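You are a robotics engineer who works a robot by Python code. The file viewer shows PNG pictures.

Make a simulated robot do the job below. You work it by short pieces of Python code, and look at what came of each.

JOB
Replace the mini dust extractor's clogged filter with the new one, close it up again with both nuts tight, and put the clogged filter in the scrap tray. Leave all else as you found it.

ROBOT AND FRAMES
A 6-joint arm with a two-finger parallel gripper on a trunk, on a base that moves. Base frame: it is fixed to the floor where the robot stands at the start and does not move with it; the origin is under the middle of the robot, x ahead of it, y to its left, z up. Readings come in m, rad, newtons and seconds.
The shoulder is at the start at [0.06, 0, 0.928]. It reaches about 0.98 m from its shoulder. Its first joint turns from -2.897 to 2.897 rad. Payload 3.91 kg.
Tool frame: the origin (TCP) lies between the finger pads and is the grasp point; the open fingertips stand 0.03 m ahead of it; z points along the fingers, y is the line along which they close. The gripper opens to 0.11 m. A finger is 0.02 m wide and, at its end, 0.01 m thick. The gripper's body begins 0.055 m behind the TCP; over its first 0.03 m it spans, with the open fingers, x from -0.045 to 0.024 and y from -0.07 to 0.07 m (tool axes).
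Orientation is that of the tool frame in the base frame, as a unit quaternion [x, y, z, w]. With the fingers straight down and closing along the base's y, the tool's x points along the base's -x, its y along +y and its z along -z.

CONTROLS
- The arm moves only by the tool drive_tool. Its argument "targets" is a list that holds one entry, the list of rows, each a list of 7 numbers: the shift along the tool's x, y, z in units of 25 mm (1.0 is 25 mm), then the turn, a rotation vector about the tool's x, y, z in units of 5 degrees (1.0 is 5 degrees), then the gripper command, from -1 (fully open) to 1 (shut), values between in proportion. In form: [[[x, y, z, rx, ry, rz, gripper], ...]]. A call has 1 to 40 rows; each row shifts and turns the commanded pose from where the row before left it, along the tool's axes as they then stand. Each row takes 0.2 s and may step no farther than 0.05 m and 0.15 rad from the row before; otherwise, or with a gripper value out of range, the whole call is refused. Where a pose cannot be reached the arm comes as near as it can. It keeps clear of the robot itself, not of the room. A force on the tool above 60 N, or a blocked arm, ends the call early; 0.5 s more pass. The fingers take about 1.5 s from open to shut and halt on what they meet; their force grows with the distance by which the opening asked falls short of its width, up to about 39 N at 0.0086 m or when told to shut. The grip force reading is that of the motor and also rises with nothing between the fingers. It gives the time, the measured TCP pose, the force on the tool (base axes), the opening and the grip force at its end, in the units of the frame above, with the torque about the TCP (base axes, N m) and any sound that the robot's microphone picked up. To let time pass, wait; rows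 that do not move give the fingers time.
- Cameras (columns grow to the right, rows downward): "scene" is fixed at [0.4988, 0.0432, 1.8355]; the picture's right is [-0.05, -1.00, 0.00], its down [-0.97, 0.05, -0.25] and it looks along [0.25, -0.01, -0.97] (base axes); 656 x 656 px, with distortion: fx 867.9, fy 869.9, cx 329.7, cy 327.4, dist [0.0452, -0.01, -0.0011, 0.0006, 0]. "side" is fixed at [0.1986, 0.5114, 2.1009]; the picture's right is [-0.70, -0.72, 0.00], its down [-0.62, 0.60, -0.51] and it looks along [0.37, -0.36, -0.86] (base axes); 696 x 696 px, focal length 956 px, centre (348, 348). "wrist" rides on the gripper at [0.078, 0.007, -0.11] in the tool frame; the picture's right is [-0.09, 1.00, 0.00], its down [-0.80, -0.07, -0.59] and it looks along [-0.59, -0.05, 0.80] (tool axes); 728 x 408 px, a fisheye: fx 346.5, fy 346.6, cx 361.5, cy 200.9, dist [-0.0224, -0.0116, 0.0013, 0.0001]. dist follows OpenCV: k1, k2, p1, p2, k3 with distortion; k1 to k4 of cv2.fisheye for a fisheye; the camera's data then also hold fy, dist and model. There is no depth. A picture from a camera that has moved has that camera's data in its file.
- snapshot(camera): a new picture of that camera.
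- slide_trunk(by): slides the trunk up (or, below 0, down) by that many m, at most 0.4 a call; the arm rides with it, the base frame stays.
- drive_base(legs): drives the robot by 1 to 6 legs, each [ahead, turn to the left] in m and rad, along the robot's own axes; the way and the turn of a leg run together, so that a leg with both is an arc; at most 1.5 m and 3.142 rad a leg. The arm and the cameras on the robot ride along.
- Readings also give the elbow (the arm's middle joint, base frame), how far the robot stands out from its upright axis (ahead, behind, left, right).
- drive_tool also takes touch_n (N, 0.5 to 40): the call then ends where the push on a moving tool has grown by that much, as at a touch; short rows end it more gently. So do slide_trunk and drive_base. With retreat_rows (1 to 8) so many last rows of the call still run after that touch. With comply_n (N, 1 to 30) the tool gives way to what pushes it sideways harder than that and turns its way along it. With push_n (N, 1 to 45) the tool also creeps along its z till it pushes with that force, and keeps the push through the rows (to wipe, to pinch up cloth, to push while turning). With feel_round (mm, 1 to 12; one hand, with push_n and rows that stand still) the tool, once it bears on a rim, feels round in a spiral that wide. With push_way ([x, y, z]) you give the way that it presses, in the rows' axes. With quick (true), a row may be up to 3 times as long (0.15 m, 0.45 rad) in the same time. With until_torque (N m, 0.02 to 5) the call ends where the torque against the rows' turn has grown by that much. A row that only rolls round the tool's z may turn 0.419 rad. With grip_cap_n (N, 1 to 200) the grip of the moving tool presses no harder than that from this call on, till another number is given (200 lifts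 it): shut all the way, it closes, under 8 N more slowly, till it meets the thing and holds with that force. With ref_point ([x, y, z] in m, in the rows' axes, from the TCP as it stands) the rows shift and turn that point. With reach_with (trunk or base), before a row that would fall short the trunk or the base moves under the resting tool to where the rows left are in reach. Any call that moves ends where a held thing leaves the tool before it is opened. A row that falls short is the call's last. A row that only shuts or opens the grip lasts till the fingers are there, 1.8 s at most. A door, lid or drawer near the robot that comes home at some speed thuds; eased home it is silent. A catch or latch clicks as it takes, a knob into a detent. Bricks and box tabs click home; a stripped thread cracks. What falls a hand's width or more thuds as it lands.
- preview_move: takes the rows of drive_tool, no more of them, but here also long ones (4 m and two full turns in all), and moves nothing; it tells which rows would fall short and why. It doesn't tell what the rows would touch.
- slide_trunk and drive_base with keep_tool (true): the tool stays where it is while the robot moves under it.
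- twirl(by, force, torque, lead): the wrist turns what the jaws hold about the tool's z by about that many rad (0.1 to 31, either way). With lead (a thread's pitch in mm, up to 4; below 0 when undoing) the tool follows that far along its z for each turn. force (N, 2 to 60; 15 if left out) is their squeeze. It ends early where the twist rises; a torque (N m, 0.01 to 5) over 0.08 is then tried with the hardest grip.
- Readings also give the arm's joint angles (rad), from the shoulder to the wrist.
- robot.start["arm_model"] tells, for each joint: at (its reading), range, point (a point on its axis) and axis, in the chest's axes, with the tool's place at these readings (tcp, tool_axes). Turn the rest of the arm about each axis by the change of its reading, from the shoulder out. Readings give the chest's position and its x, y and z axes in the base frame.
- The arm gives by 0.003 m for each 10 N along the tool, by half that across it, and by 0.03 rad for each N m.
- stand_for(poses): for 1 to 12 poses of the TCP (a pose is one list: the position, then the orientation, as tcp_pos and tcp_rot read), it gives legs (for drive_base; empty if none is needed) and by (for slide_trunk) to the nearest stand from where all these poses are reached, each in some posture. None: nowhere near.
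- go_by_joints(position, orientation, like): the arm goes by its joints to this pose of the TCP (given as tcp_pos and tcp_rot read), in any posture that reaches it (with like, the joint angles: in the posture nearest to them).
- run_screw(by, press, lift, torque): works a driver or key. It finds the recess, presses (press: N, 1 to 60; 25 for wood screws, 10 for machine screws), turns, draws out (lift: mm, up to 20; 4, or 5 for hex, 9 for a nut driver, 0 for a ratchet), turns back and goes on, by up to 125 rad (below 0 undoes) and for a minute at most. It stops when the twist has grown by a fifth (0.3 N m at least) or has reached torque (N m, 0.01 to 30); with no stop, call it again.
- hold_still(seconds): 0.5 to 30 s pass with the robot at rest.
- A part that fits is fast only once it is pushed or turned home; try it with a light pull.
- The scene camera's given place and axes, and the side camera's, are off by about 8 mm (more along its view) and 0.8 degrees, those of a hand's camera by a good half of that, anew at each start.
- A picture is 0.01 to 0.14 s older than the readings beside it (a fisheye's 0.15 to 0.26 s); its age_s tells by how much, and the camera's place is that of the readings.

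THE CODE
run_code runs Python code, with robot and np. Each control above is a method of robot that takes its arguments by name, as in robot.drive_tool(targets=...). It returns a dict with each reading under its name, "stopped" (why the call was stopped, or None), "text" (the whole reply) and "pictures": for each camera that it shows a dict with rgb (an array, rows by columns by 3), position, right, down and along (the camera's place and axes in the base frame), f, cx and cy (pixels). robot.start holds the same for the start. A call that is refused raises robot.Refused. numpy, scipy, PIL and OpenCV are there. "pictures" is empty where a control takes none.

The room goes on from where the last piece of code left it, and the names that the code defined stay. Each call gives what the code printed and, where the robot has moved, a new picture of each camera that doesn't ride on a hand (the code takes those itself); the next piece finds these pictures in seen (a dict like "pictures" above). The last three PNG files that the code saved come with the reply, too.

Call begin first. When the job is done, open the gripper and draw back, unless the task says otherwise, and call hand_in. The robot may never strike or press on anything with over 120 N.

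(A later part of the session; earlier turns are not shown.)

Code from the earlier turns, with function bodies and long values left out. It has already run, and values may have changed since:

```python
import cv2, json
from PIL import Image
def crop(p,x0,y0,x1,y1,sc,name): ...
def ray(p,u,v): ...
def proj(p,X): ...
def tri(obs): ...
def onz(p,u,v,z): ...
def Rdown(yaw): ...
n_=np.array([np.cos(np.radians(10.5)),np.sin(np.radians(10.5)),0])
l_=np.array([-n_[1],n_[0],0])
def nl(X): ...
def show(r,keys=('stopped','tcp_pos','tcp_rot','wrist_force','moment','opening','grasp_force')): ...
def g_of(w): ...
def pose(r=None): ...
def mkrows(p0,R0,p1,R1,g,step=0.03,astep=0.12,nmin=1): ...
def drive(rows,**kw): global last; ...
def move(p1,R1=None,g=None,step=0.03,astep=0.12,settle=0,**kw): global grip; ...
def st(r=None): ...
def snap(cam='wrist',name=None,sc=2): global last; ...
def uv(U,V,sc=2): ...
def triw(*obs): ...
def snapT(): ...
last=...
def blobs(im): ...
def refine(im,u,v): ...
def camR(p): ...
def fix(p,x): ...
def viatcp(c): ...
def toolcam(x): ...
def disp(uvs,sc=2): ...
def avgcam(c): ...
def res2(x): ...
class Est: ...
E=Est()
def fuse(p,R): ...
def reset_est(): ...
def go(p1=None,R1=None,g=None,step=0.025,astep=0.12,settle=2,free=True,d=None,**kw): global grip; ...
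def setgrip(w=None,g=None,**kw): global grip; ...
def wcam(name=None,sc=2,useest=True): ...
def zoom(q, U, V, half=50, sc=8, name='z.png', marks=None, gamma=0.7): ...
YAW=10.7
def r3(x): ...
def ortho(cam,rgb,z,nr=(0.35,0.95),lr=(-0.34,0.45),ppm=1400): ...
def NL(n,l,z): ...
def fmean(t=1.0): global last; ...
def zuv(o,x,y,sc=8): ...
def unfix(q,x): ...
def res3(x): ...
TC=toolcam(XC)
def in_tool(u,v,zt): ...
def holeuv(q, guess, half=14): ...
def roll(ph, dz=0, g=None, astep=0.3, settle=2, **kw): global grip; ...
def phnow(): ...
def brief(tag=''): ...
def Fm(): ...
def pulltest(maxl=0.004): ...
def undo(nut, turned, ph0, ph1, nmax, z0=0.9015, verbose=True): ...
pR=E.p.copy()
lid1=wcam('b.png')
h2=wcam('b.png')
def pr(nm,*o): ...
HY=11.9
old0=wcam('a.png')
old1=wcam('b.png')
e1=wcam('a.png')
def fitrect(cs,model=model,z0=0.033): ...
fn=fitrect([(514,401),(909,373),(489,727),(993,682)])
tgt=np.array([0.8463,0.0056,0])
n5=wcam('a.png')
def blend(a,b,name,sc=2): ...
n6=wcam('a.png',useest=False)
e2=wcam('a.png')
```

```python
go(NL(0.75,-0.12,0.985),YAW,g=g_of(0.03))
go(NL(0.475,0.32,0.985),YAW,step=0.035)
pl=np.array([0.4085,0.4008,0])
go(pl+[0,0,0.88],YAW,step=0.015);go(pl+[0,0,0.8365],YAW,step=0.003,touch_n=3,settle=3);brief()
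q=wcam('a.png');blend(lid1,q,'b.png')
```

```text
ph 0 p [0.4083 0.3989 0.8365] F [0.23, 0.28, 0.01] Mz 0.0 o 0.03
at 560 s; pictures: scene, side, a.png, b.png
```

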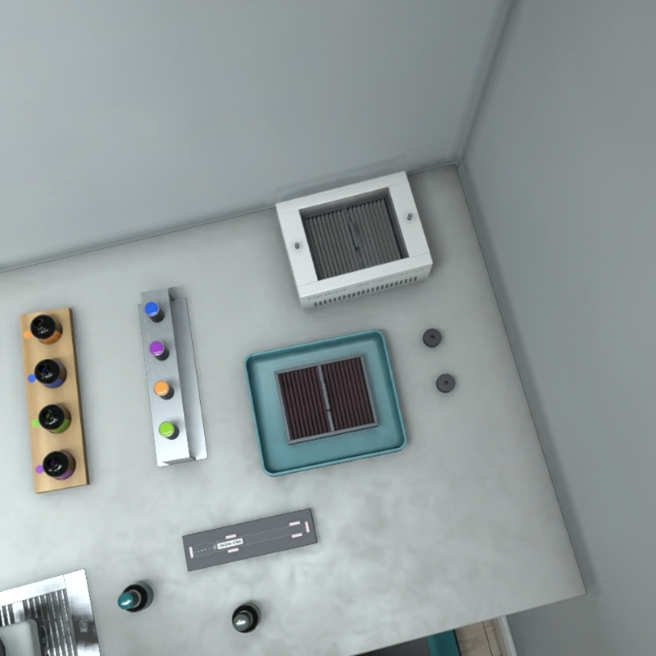

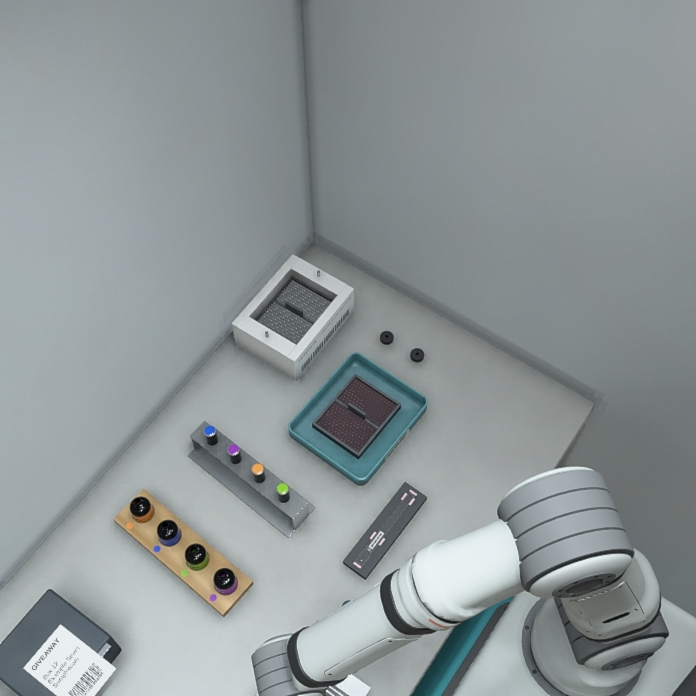

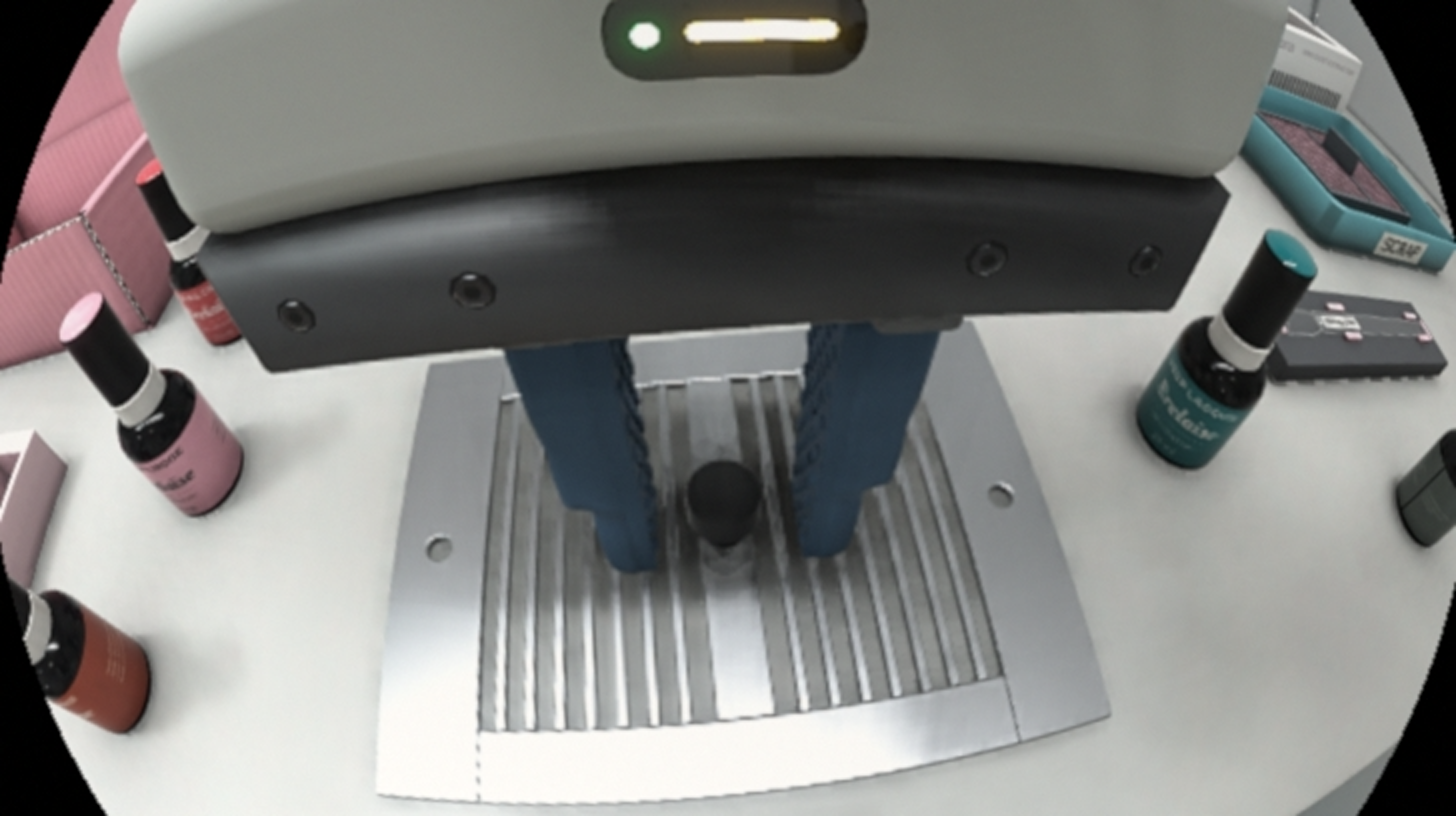

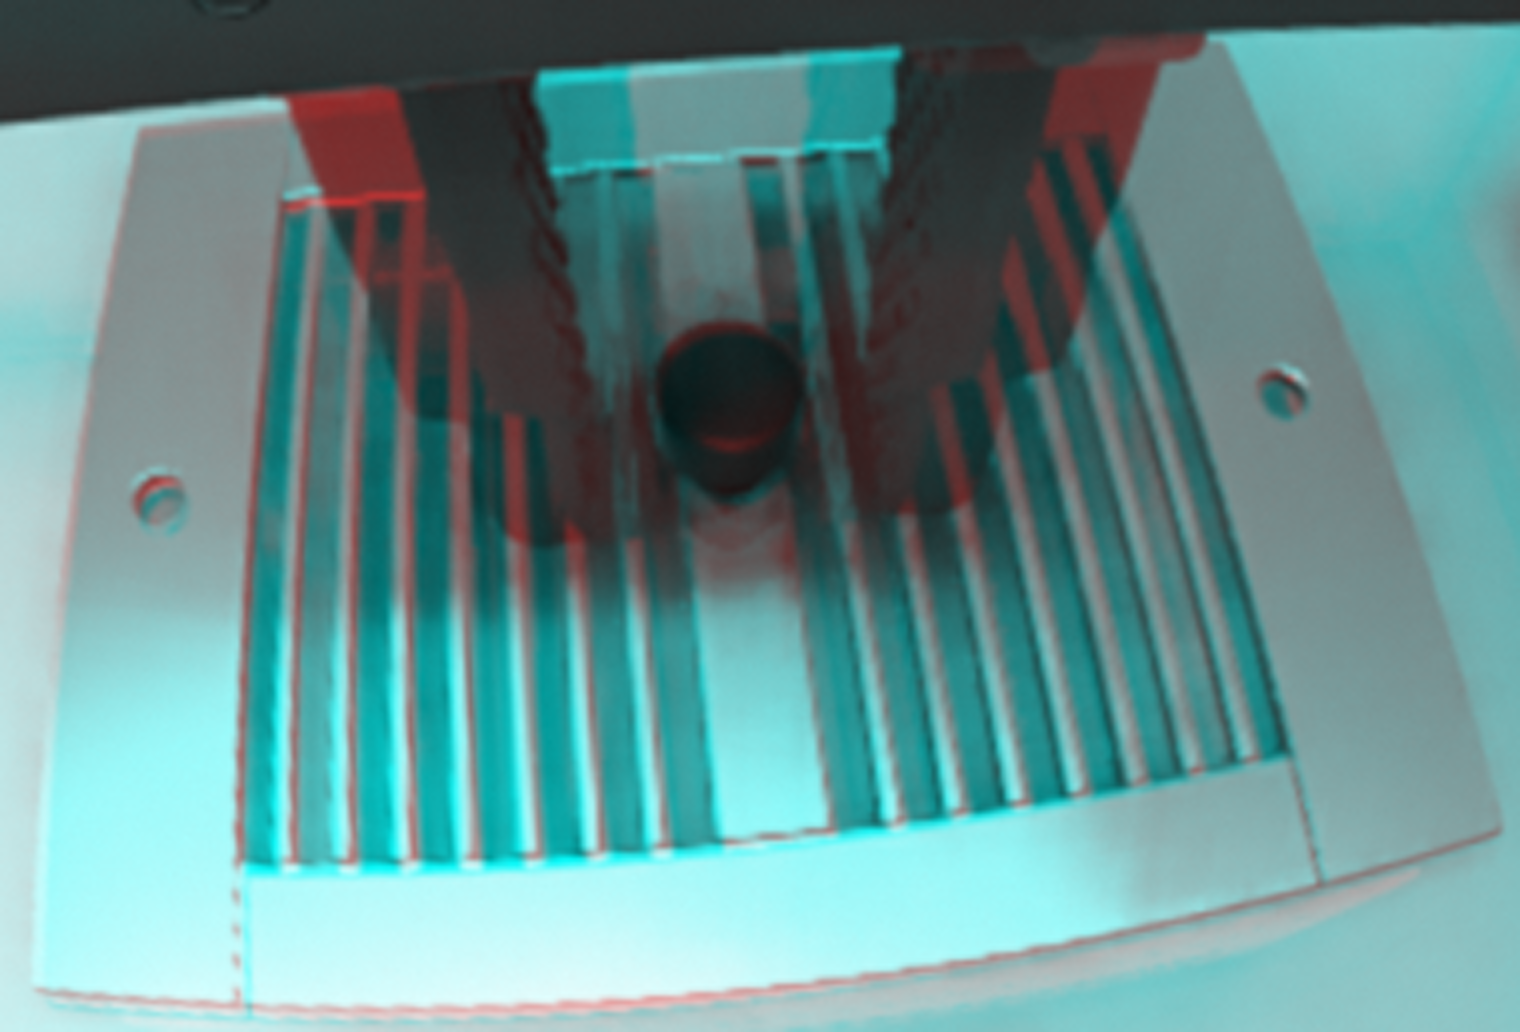

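```python
go(d=0.0009*n_+0.0007*l_,settle=3)
setgrip(g=1,grip_cap_n=30);brief()
go(d=[0,0,0.02],step=0.004);brief();go(pl+[0,0,0.985],YAW,step=0.012)
go(NL(0.78,-0.13,0.985),YAW,step=0.025)
go((0.843,0.006,0.95),YAW,step=0.015)
lt=np.array([0.8468,0.0053,0])
go(lt+[0,0,0.9225],YAW,step=0.004,touch_n=3,settle=3);brief()
lid2=wcam('a.png');blend(lid1,lid2,'b.png')
```

```text
ph 0 p [0.409  0.4013 0.8368] F [0.15, 0.11, 0.31] Mz -0.04 o 0.0148  
 ph 0 p [0.4098 0.4003 0.8561] F [-0.38, -0.04, -0.68] Mz 0.03 o 0.0148  
 ph 0 p [0.8467 0.0065 0.9199] F [0.1, 0.0, -0.84] Mz 0.01 o 0.0148
at 575 s; pictures: scene, side, a.png, b.png
```

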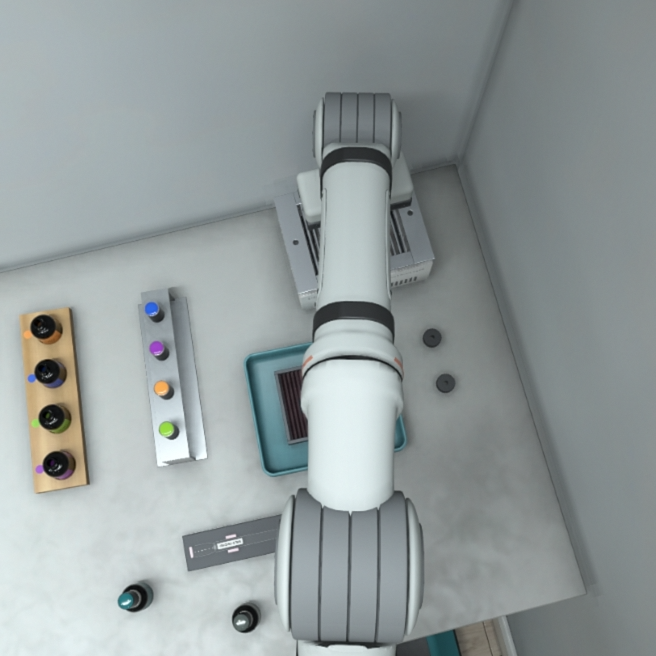

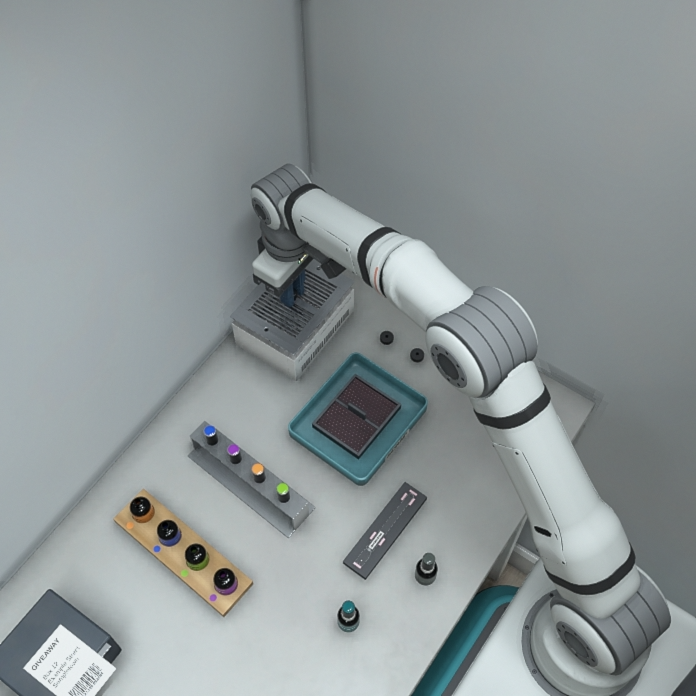

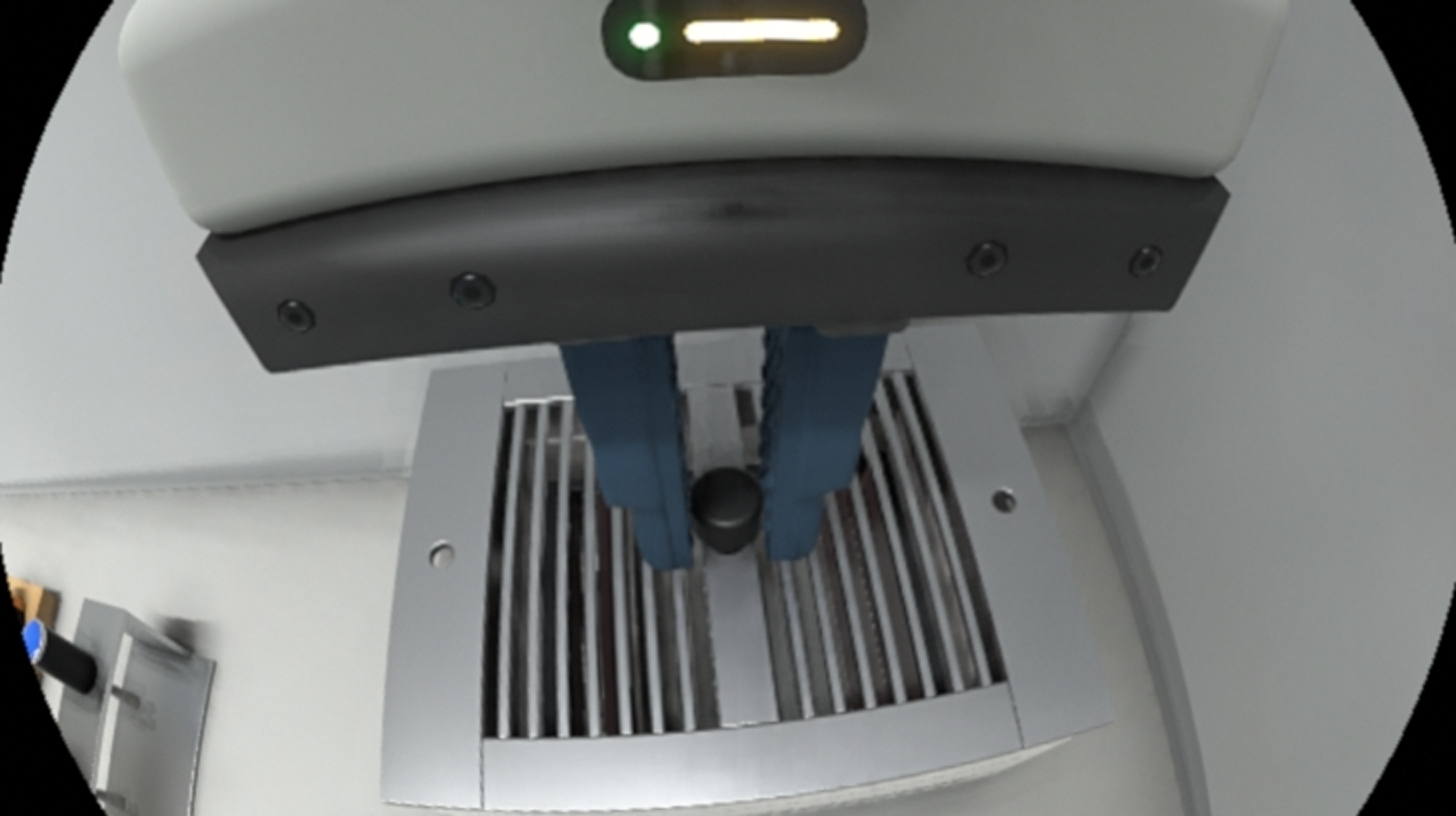

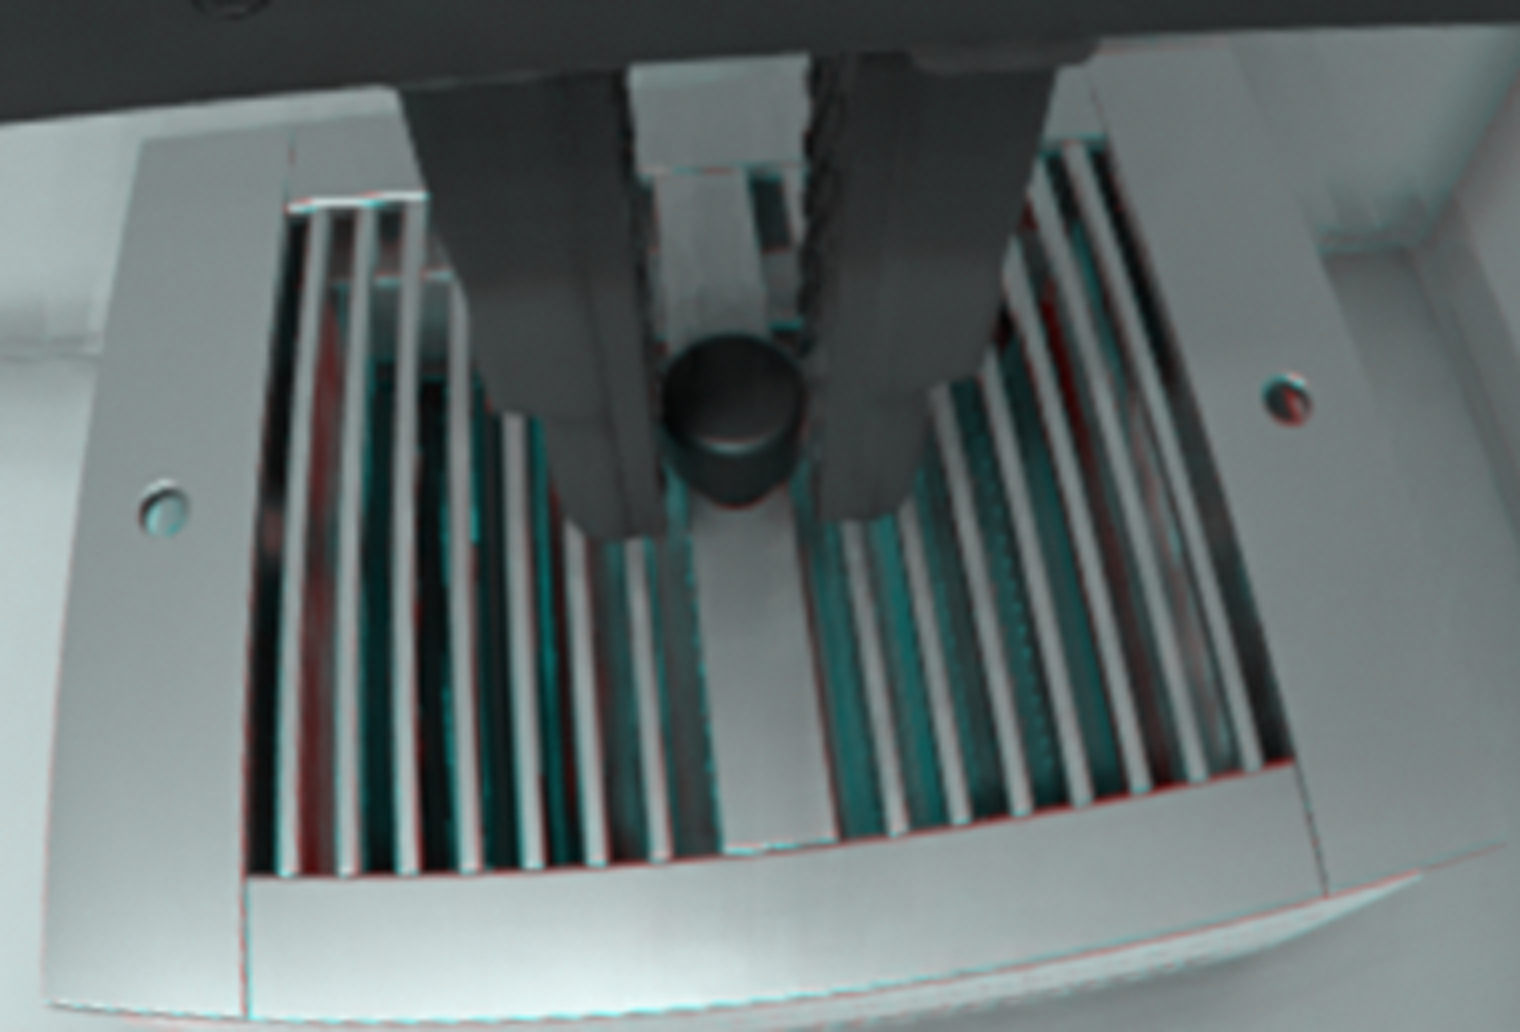

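```python
hL=in_tool(*uv(441.5,554),0.0335);hR=in_tool(*uv(1004,500),0.0335);print(hL,hR)
sts=[]
for q,a,b in [(old0,(411,503),(1028,455)),(n6,(415,514),(1031,466)),(n5,(479,591),(975,551)),(e1,(482,607),(973,568)),(e2,(481,601),(971,566)),(h2,(480,617),(976,566))]:
    A=onz(q,*uv(*a),0.866);B=onz(q,*uv(*b),0.866);sts.append(np.r_[A[:2],B[:2]])
sts=np.array(sts);print(sts,sts.mean(0))
sL,sR=sts.mean(0)[:2],sts.mean(0)[2:]
ya=np.degrees(np.arctan2(*(sL-sR)[::-1]))-90
hw=Rdown(0).apply(hL-hR);yb=np.degrees(np.arctan2(hw[1],hw[0]))-90
LY=ya-yb;lt=np.r_[(sL+sR)/2-Rdown(LY).apply((hL+hR)/2)[:2],0];print(ya,yb,LY,lt,np.linalg.norm(sL-sR),np.linalg.norm(hL-hR))
go(lt+[0,0,0.921],LY,settle=3);brief()
go(lt+[0,0,0.897],LY,step=0.0008,touch_n=2.5,settle=0);brief()
lid3=wcam('a.png',useest=False);print(lid3['tcp'])
```

```text
[0.0015 0.0666 0.0335] [-0.001  -0.0668  0.0335]
[[ 0.8334  0.0719  0.8609 -0.059 ]
 [ 0.8337  0.0712  0.861  -0.0588]
 [ 0.8334  0.0713  0.8609 -0.0593]
 [ 0.8335  0.071   0.8607 -0.0598]
 [ 0.8339  0.0716  0.8608 -0.0596]
 [ 0.8322  0.0715  0.8601 -0.0603]] [ 0.8334  0.0714  0.8607 -0.0595]
11.819445857988327 1.0900072606351756 10.729438597353152 [0.8473 0.0061 0.    ] 0.13370671403048065 0.13341769509863566
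 ph 0 p [0.8465 0.0074 0.9191] F [-0.23, 0.14, -0.88] Mz 0.02 o 0.0148  
STOP: stopped in row 9: the force on the tool changed by as much as was asked; the commanded pose now lies on the row's line, as far along as the tool got
 ph 0 p [0.8483 0.0077 0.9147] F [0.8, 0.4, -0.9] Mz -0.02 o 0.0148 stopped in row 9: the force on the tool changed by as much as was asked; the commanded pose now lies on the row's line, as far along as the tool got 
[0.848  0.0075 0.9145]
at 578 s; pictures: scene, side, a.png
```

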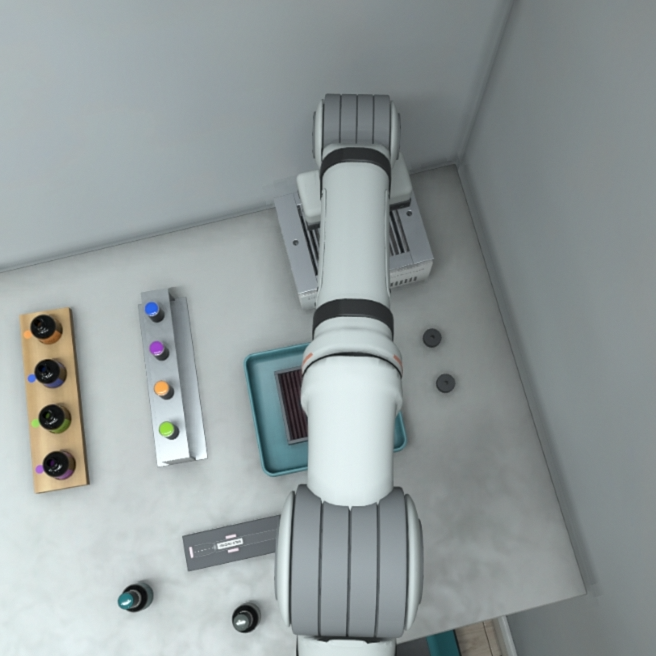

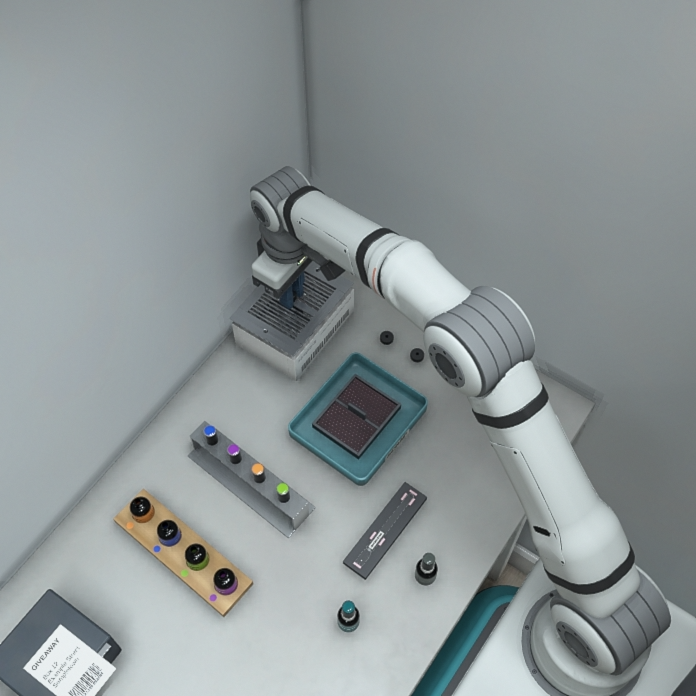

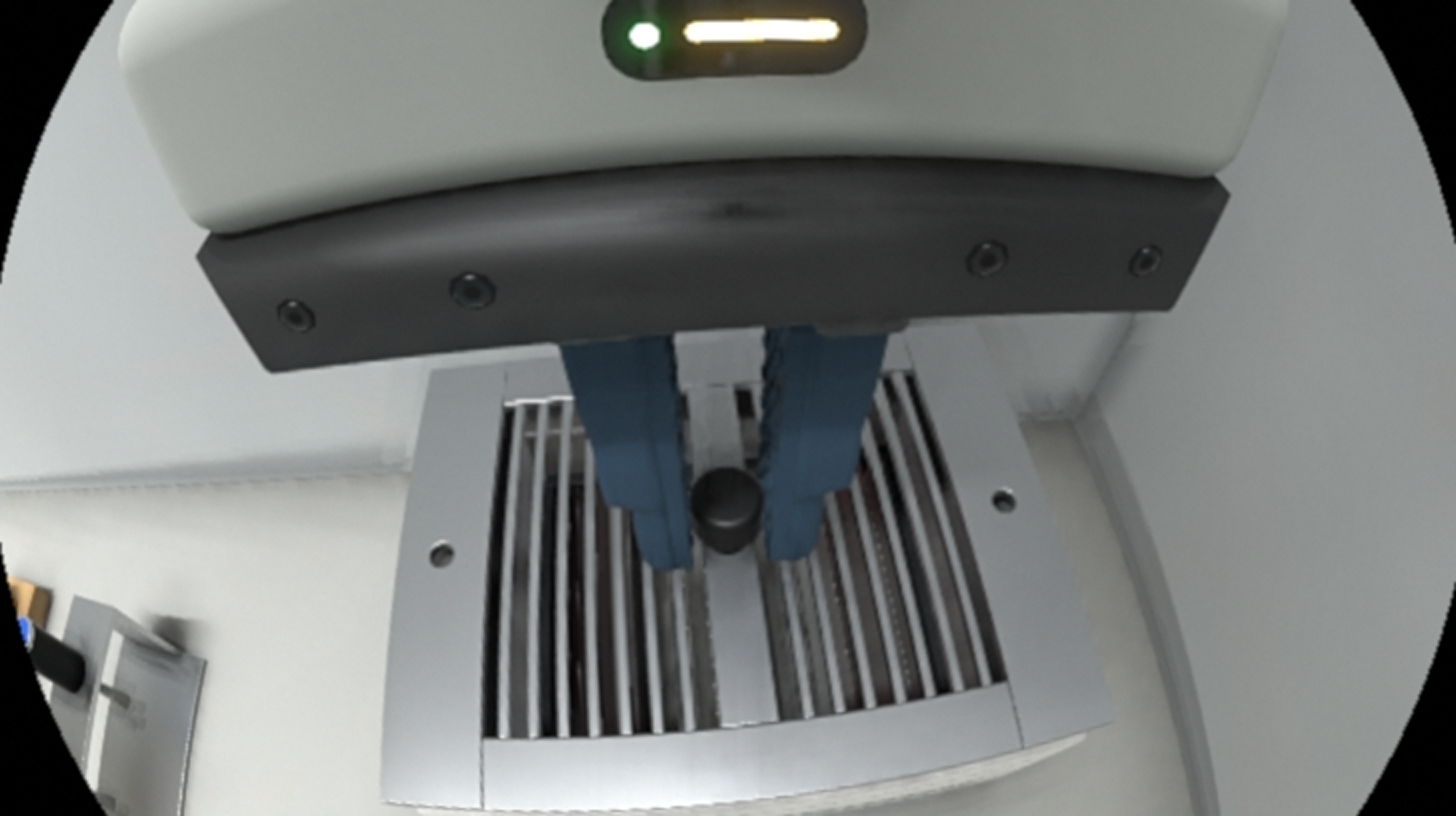

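```python
go(d=[-0.0011,-0.0018,0.002],settle=3,free=False);brief();q=wcam(useest=False);print(q['tcp'])
go(d=[0,0,-0.019],step=0.0008,touch_n=2.5,settle=0);brief()
lid3=wcam('a.png',useest=False);print(lid3['tcp'])
```

```text
ph 0 p [0.8478 0.0056 0.916 ] F [0.15, 0.16, -0.86] Mz -0.01 o 0.0148  
[0.8475 0.0054 0.9161]
STOP: stopped in row 6: the force on the tool changed by as much as was asked; the commanded pose now lies on the row's line, as far along as the tool got
 ph 0 p [0.8476 0.0057 0.9123] F [-0.5, -0.7, -1.2] Mz 0.03 o 0.0148 stopped in row 6: the force on the tool changed by as much as was asked; the commanded pose now lies on the row's line, as far along as the tool got 
[0.8476 0.0051 0.9128]
at 581 s; pictures: scene, side, a.png
```

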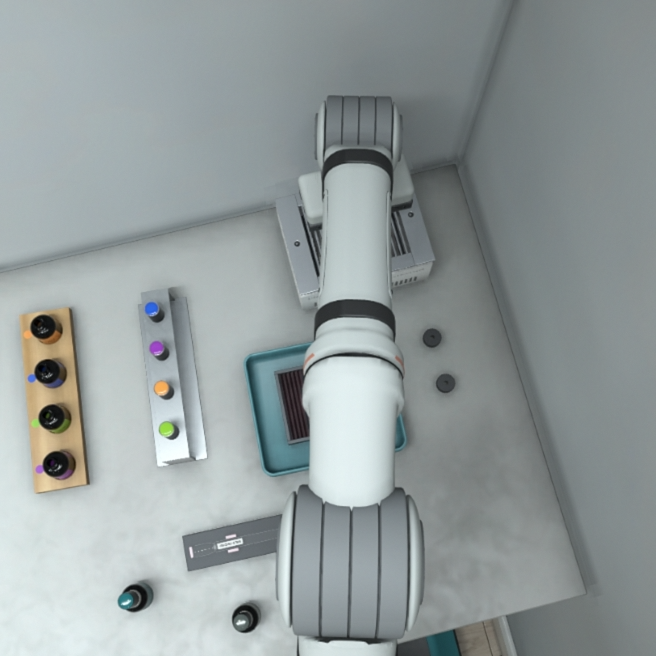

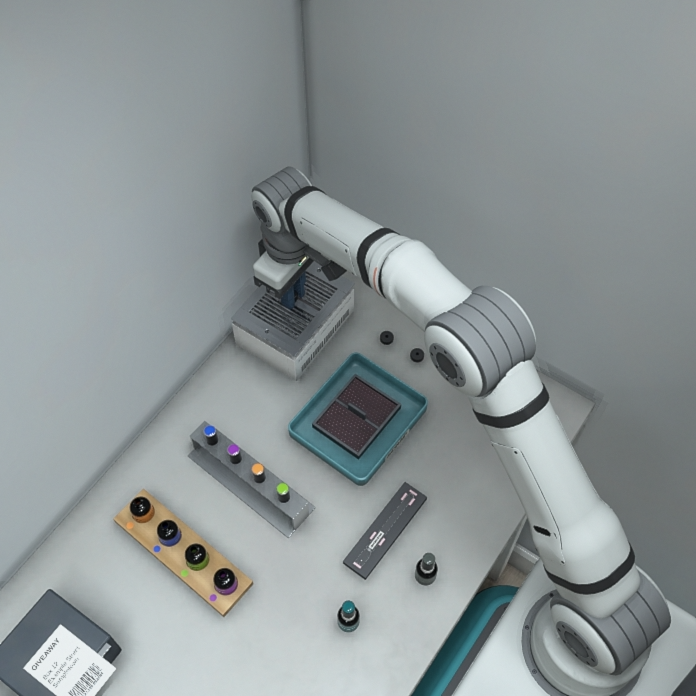

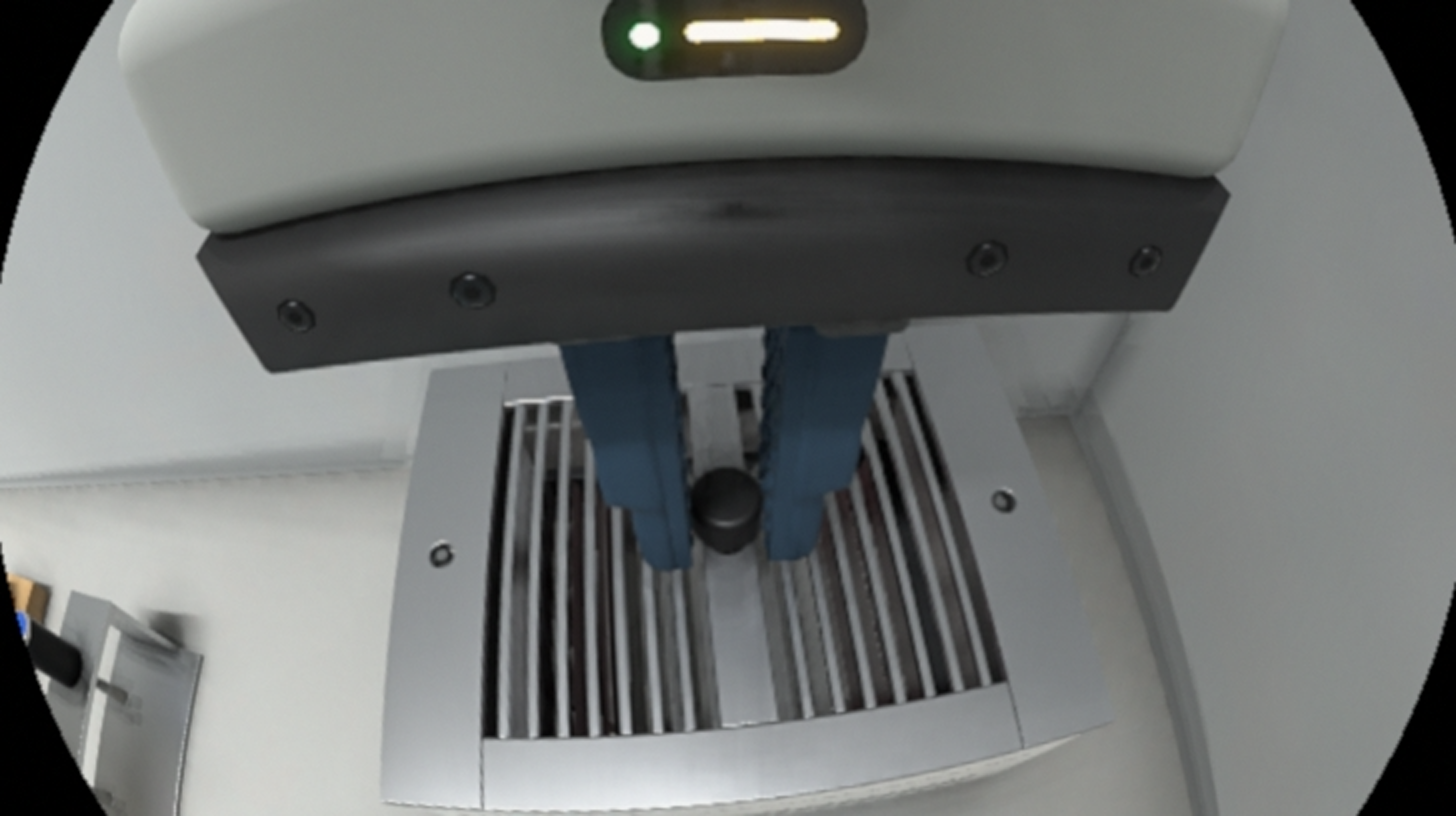

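```python
c1,_=zoom(lid3,441,554,half=16,sc=14,name=None);c2,_=zoom(lid3,1004,500,half=16,sc=14,name=None);Image.fromarray(np.hstack([c1,c2])).save('b.png')
go(d=[-0.0005,0,0],settle=3,free=False);brief()
for i in range(14):
    f=Fm();d=np.clip(f[:2]*0.00015,-0.0005,0.0005)*(np.abs(f[:2])>0.6)
    go(d=[d[0],d[1],-0.0012],step=0.0006,free=False,settle=3);brief()
    if Fm()[2]>2 or last['stopped']: break
lid4=wcam('a.png',useest=False);print(lid4['tcp'])
```

```text
ph 0 p [0.8473 0.0058 0.9125] F [1.42, 0.21, -1.38] Mz 0.01 o 0.0148  
 ph 0 p [0.8459 0.0066 0.9129] F [2.46, 0.03, -0.6] Mz -0.01 o 0.0148  
 ph 0 p [0.8467 0.0058 0.9114] F [2.48, 0.65, -0.25] Mz -0.02 o 0.0148  
 ph 0 p [0.8474 0.0061 0.9092] F [0.01, -0.11, -0.79] Mz -0.02 o 0.0148  
 ph 0 p [0.8476 0.0053 0.908 ] F [0.75, 0.15, -0.95] Mz -0.03 o 0.0148  
 ph 0 p [0.8463 0.0063 0.9076] F [-0.01, -0.16, -0.9] Mz 0.0 o 0.0148  
 ph 0 p [0.8476 0.005  0.9062] F [0.19, -0.09, -1.23] Mz -0.04 o 0.0148  
 ph 0 p [0.8482 0.0066 0.905 ] F [1.68, 0.62, -0.66] Mz 0.01 o 0.0148  
 ph 0 p [0.8453 0.0064 0.9045] F [2.58, 0.02, -0.12] Mz 0.0 o 0.0148  
 ph 0 p [0.847  0.0056 0.9039] F [0.11, 0.05, -0.72] Mz 0.03 o 0.0148  
 ph 0 p [0.8468 0.0062 0.9012] F [-0.19, 0.15, 0.55] Mz -0.03 o 0.0148  
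 ph 0 p [0.8468 0.0057 0.9012] F [-0.35, 0.94, 2.43] Mz -0.01 o 0.0148  
[0.8473 0.0054 0.9021]
at 595 s; pictures: scene, side, b.png, a.png
```

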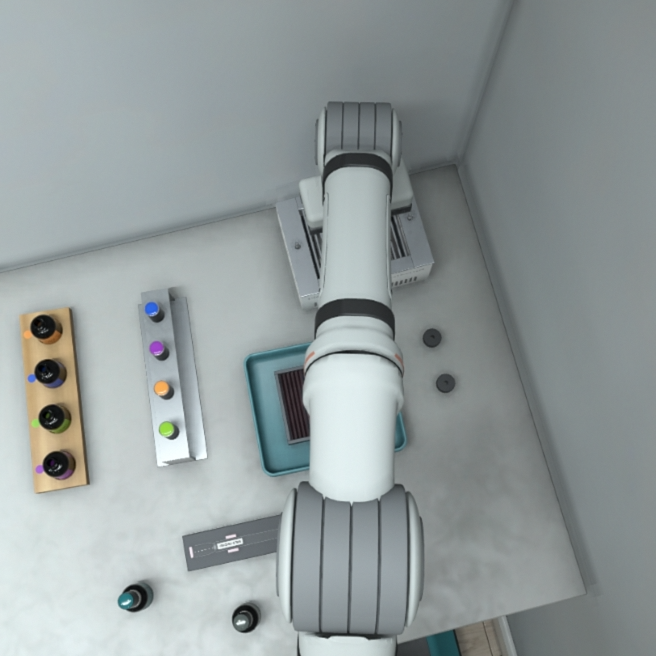

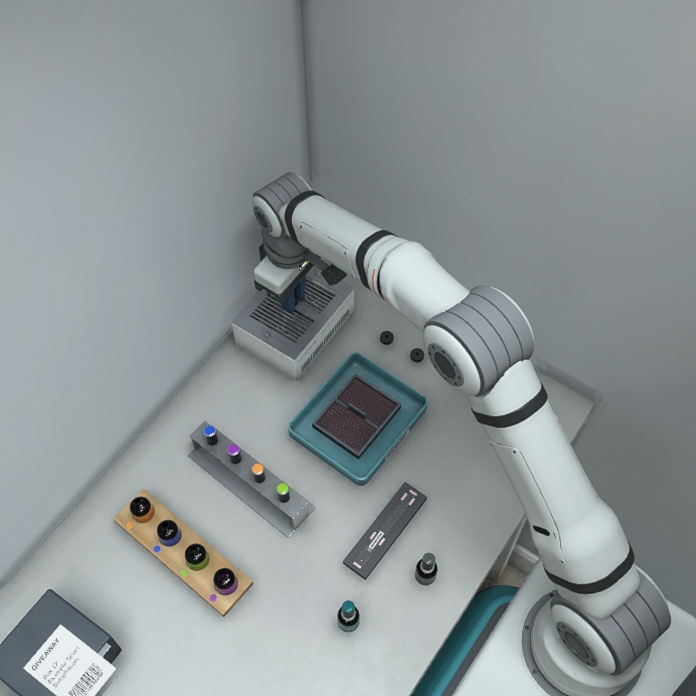

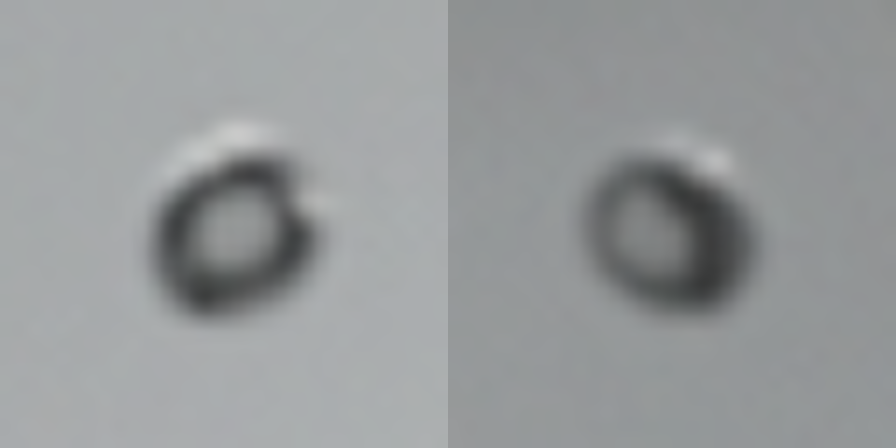

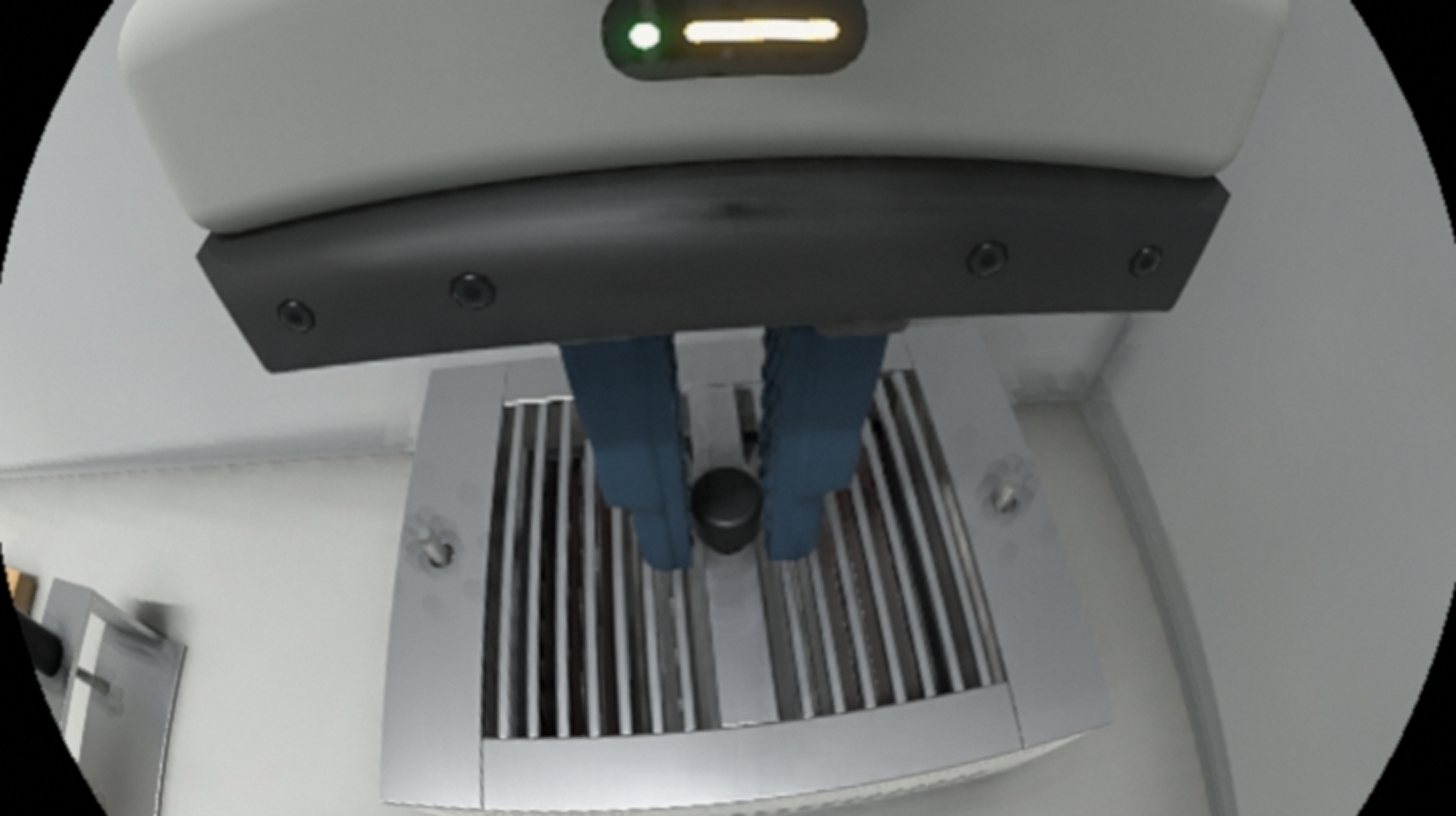

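```python
setgrip(0.03);brief();reset_est()
go(d=[0,0,0.03],step=0.005);l2=wcam('b.png')
go((0.78,-0.06,0.945),YAW,g=g_of(0.034))
go((pR[0],pR[1],0.93),YAW);go((pR[0],pR[1],0.86),YAW,step=0.012)
go((pR[0],pR[1],0.8325),YAW,step=0.003,touch_n=3,settle=3);brief()
def nutview(name='a.png'):
    q=wcam(useest=False);zt=q['tcp'][2]
    return q
def circ(r,z,c=(0,0),n=36):
    a=np.linspace(0,2*np.pi,n,endpoint=False);return np.stack([c[0]+r*np.cos(a),c[1]+r*np.sin(a),a*0+z],1)
def toolzoom(q,zt,name='a.png',half=40,sc=10,c=(0,0),gamma=0.6):
    t=dict(TC);t['rgb']=q['rgb']
    m=np.vstack([circ(0.011,zt,c),circ(0.0027,zt,c,12),[[c[0],c[1],zt]]])
    return zoom(t,730,510,half=half,sc=sc,name=name,marks=m,gamma=gamma)
q=wcam(useest=False);print(q['tcp']);c,o=toolzoom(q,q['tcp'][2]-0.814);print(o)
```

```text
ph 0 p [0.847  0.0057 0.9009] F [-0.3, 0.05, 0.01] Mz 0.02 o 0.0296  
 ph 0 p [ 0.7274 -0.0834  0.8311] F [0.09, -0.14, -0.39] Mz -0.01 o 0.034  
[ 0.7274 -0.0834  0.8313]
(325, 215)
at 606 s; pictures: scene, side, b.png, a.png
```

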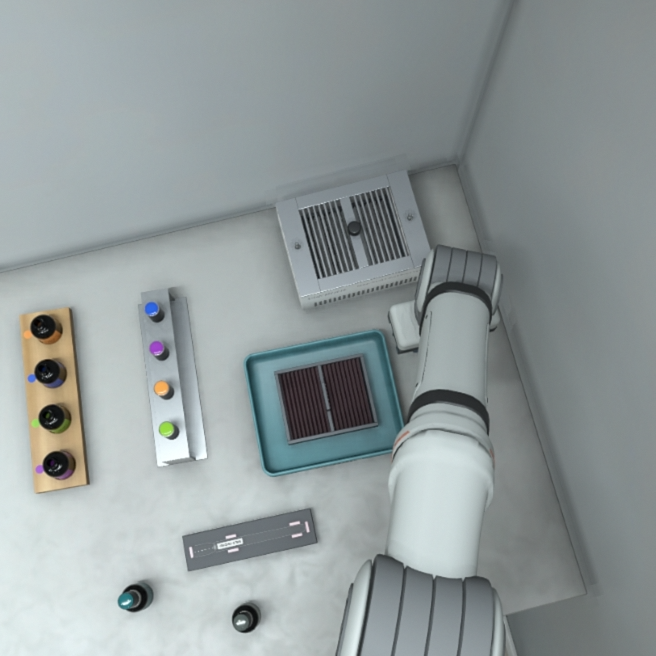

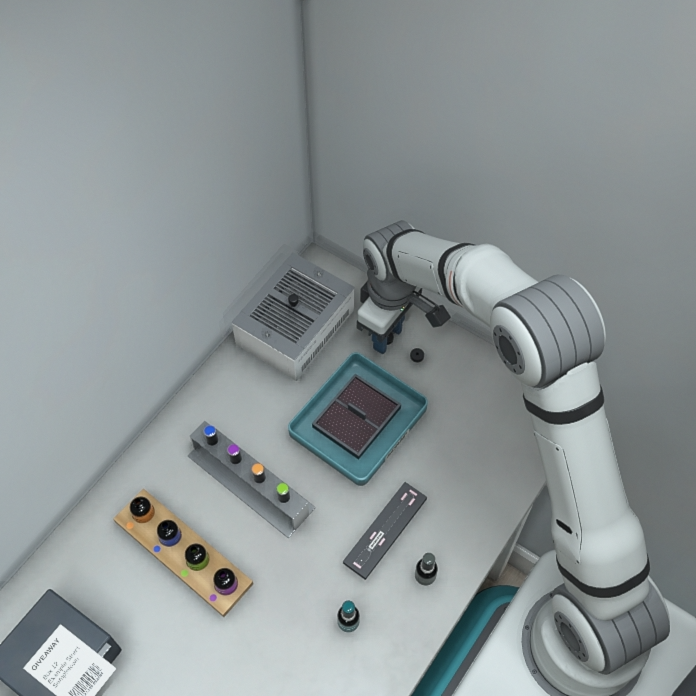

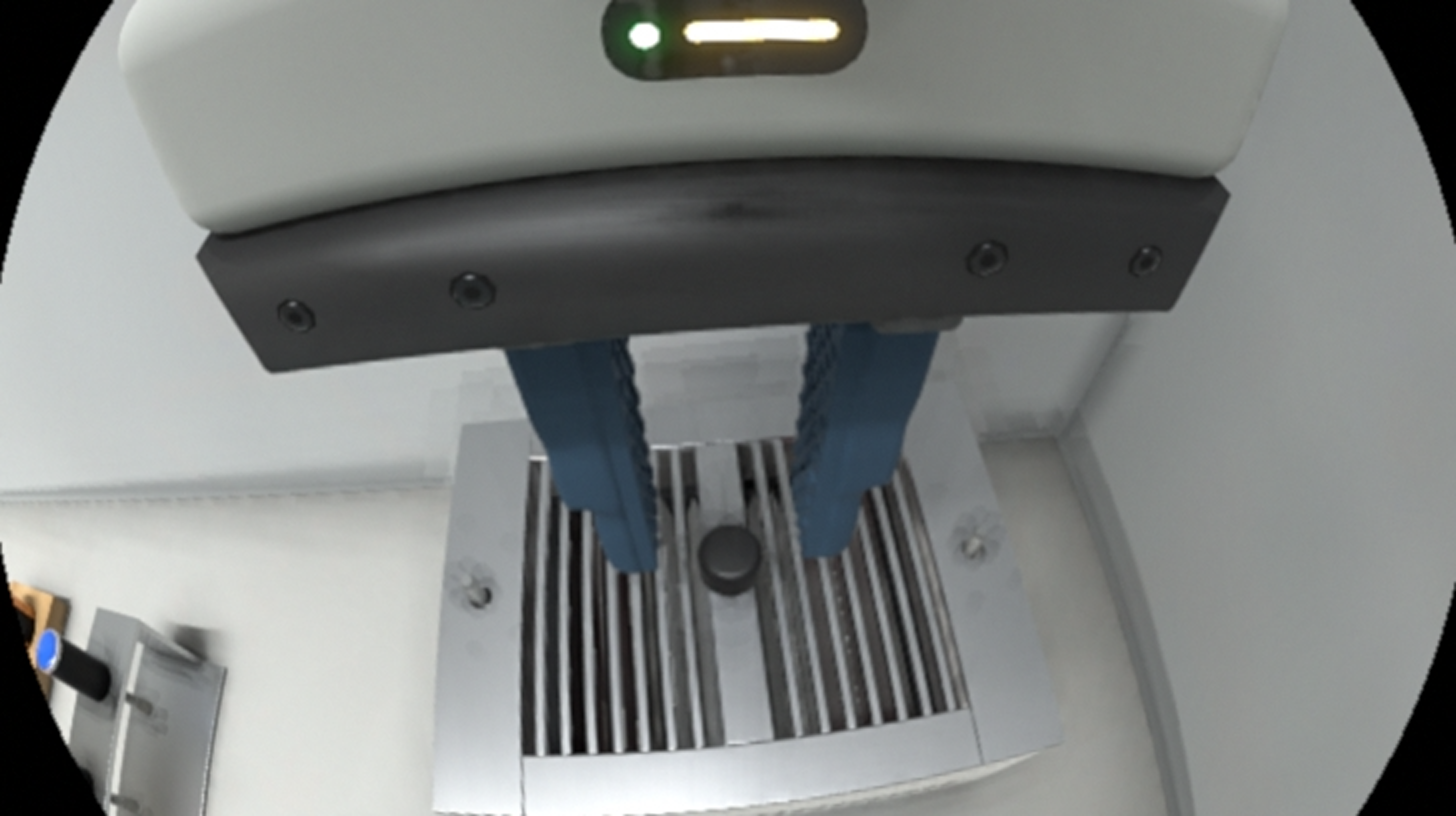

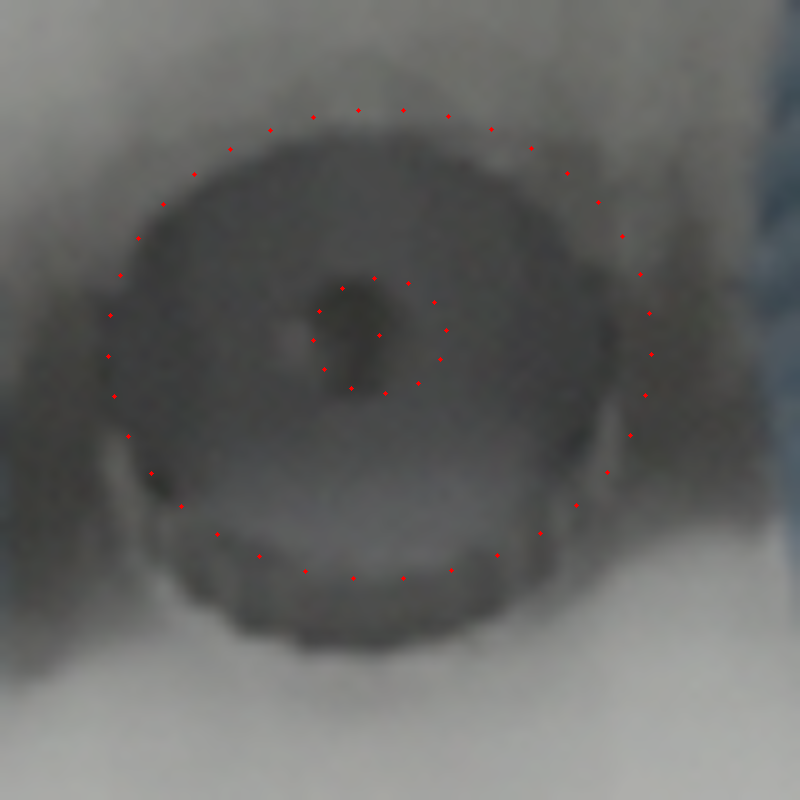

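```python
go(d=E.R.apply([0.0002,0.001,-0.001]),settle=3,free=False);brief()
q=wcam(useest=False);zg=(q['tcp'][2]+last['tcp_pos'][2])/2;print(q['tcp'])
setgrip(g=1,grip_cap_n=20);brief()
q=wcam(useest=False);zg=(q['tcp'][2]+last['tcp_pos'][2])/2;print(q['tcp'])
go(d=[0,0,0.02],step=0.004);go(d=[0,0,0.09],step=0.015);brief()
q=wcam();toolzoom(q,zg-0.814);print(zg)
```

```text
ph 0 p [ 0.7267 -0.0826  0.8355] F [0.01, 0.01, -0.06] Mz 0.0 o 0.034  
[ 0.7269 -0.0831  0.8346]
 ph 0 p [ 0.7271 -0.0825  0.8356] F [0.05, 0.22, 0.09] Mz -0.01 o 0.0205  
[ 0.7273 -0.083   0.8347]
 ph 0 p [ 0.7269 -0.0825  0.9442] F [-0.24, -0.13, 0.32] Mz -0.02 o 0.0205  
0.8351593568888636
at 611 s; pictures: scene, side, a.png
```

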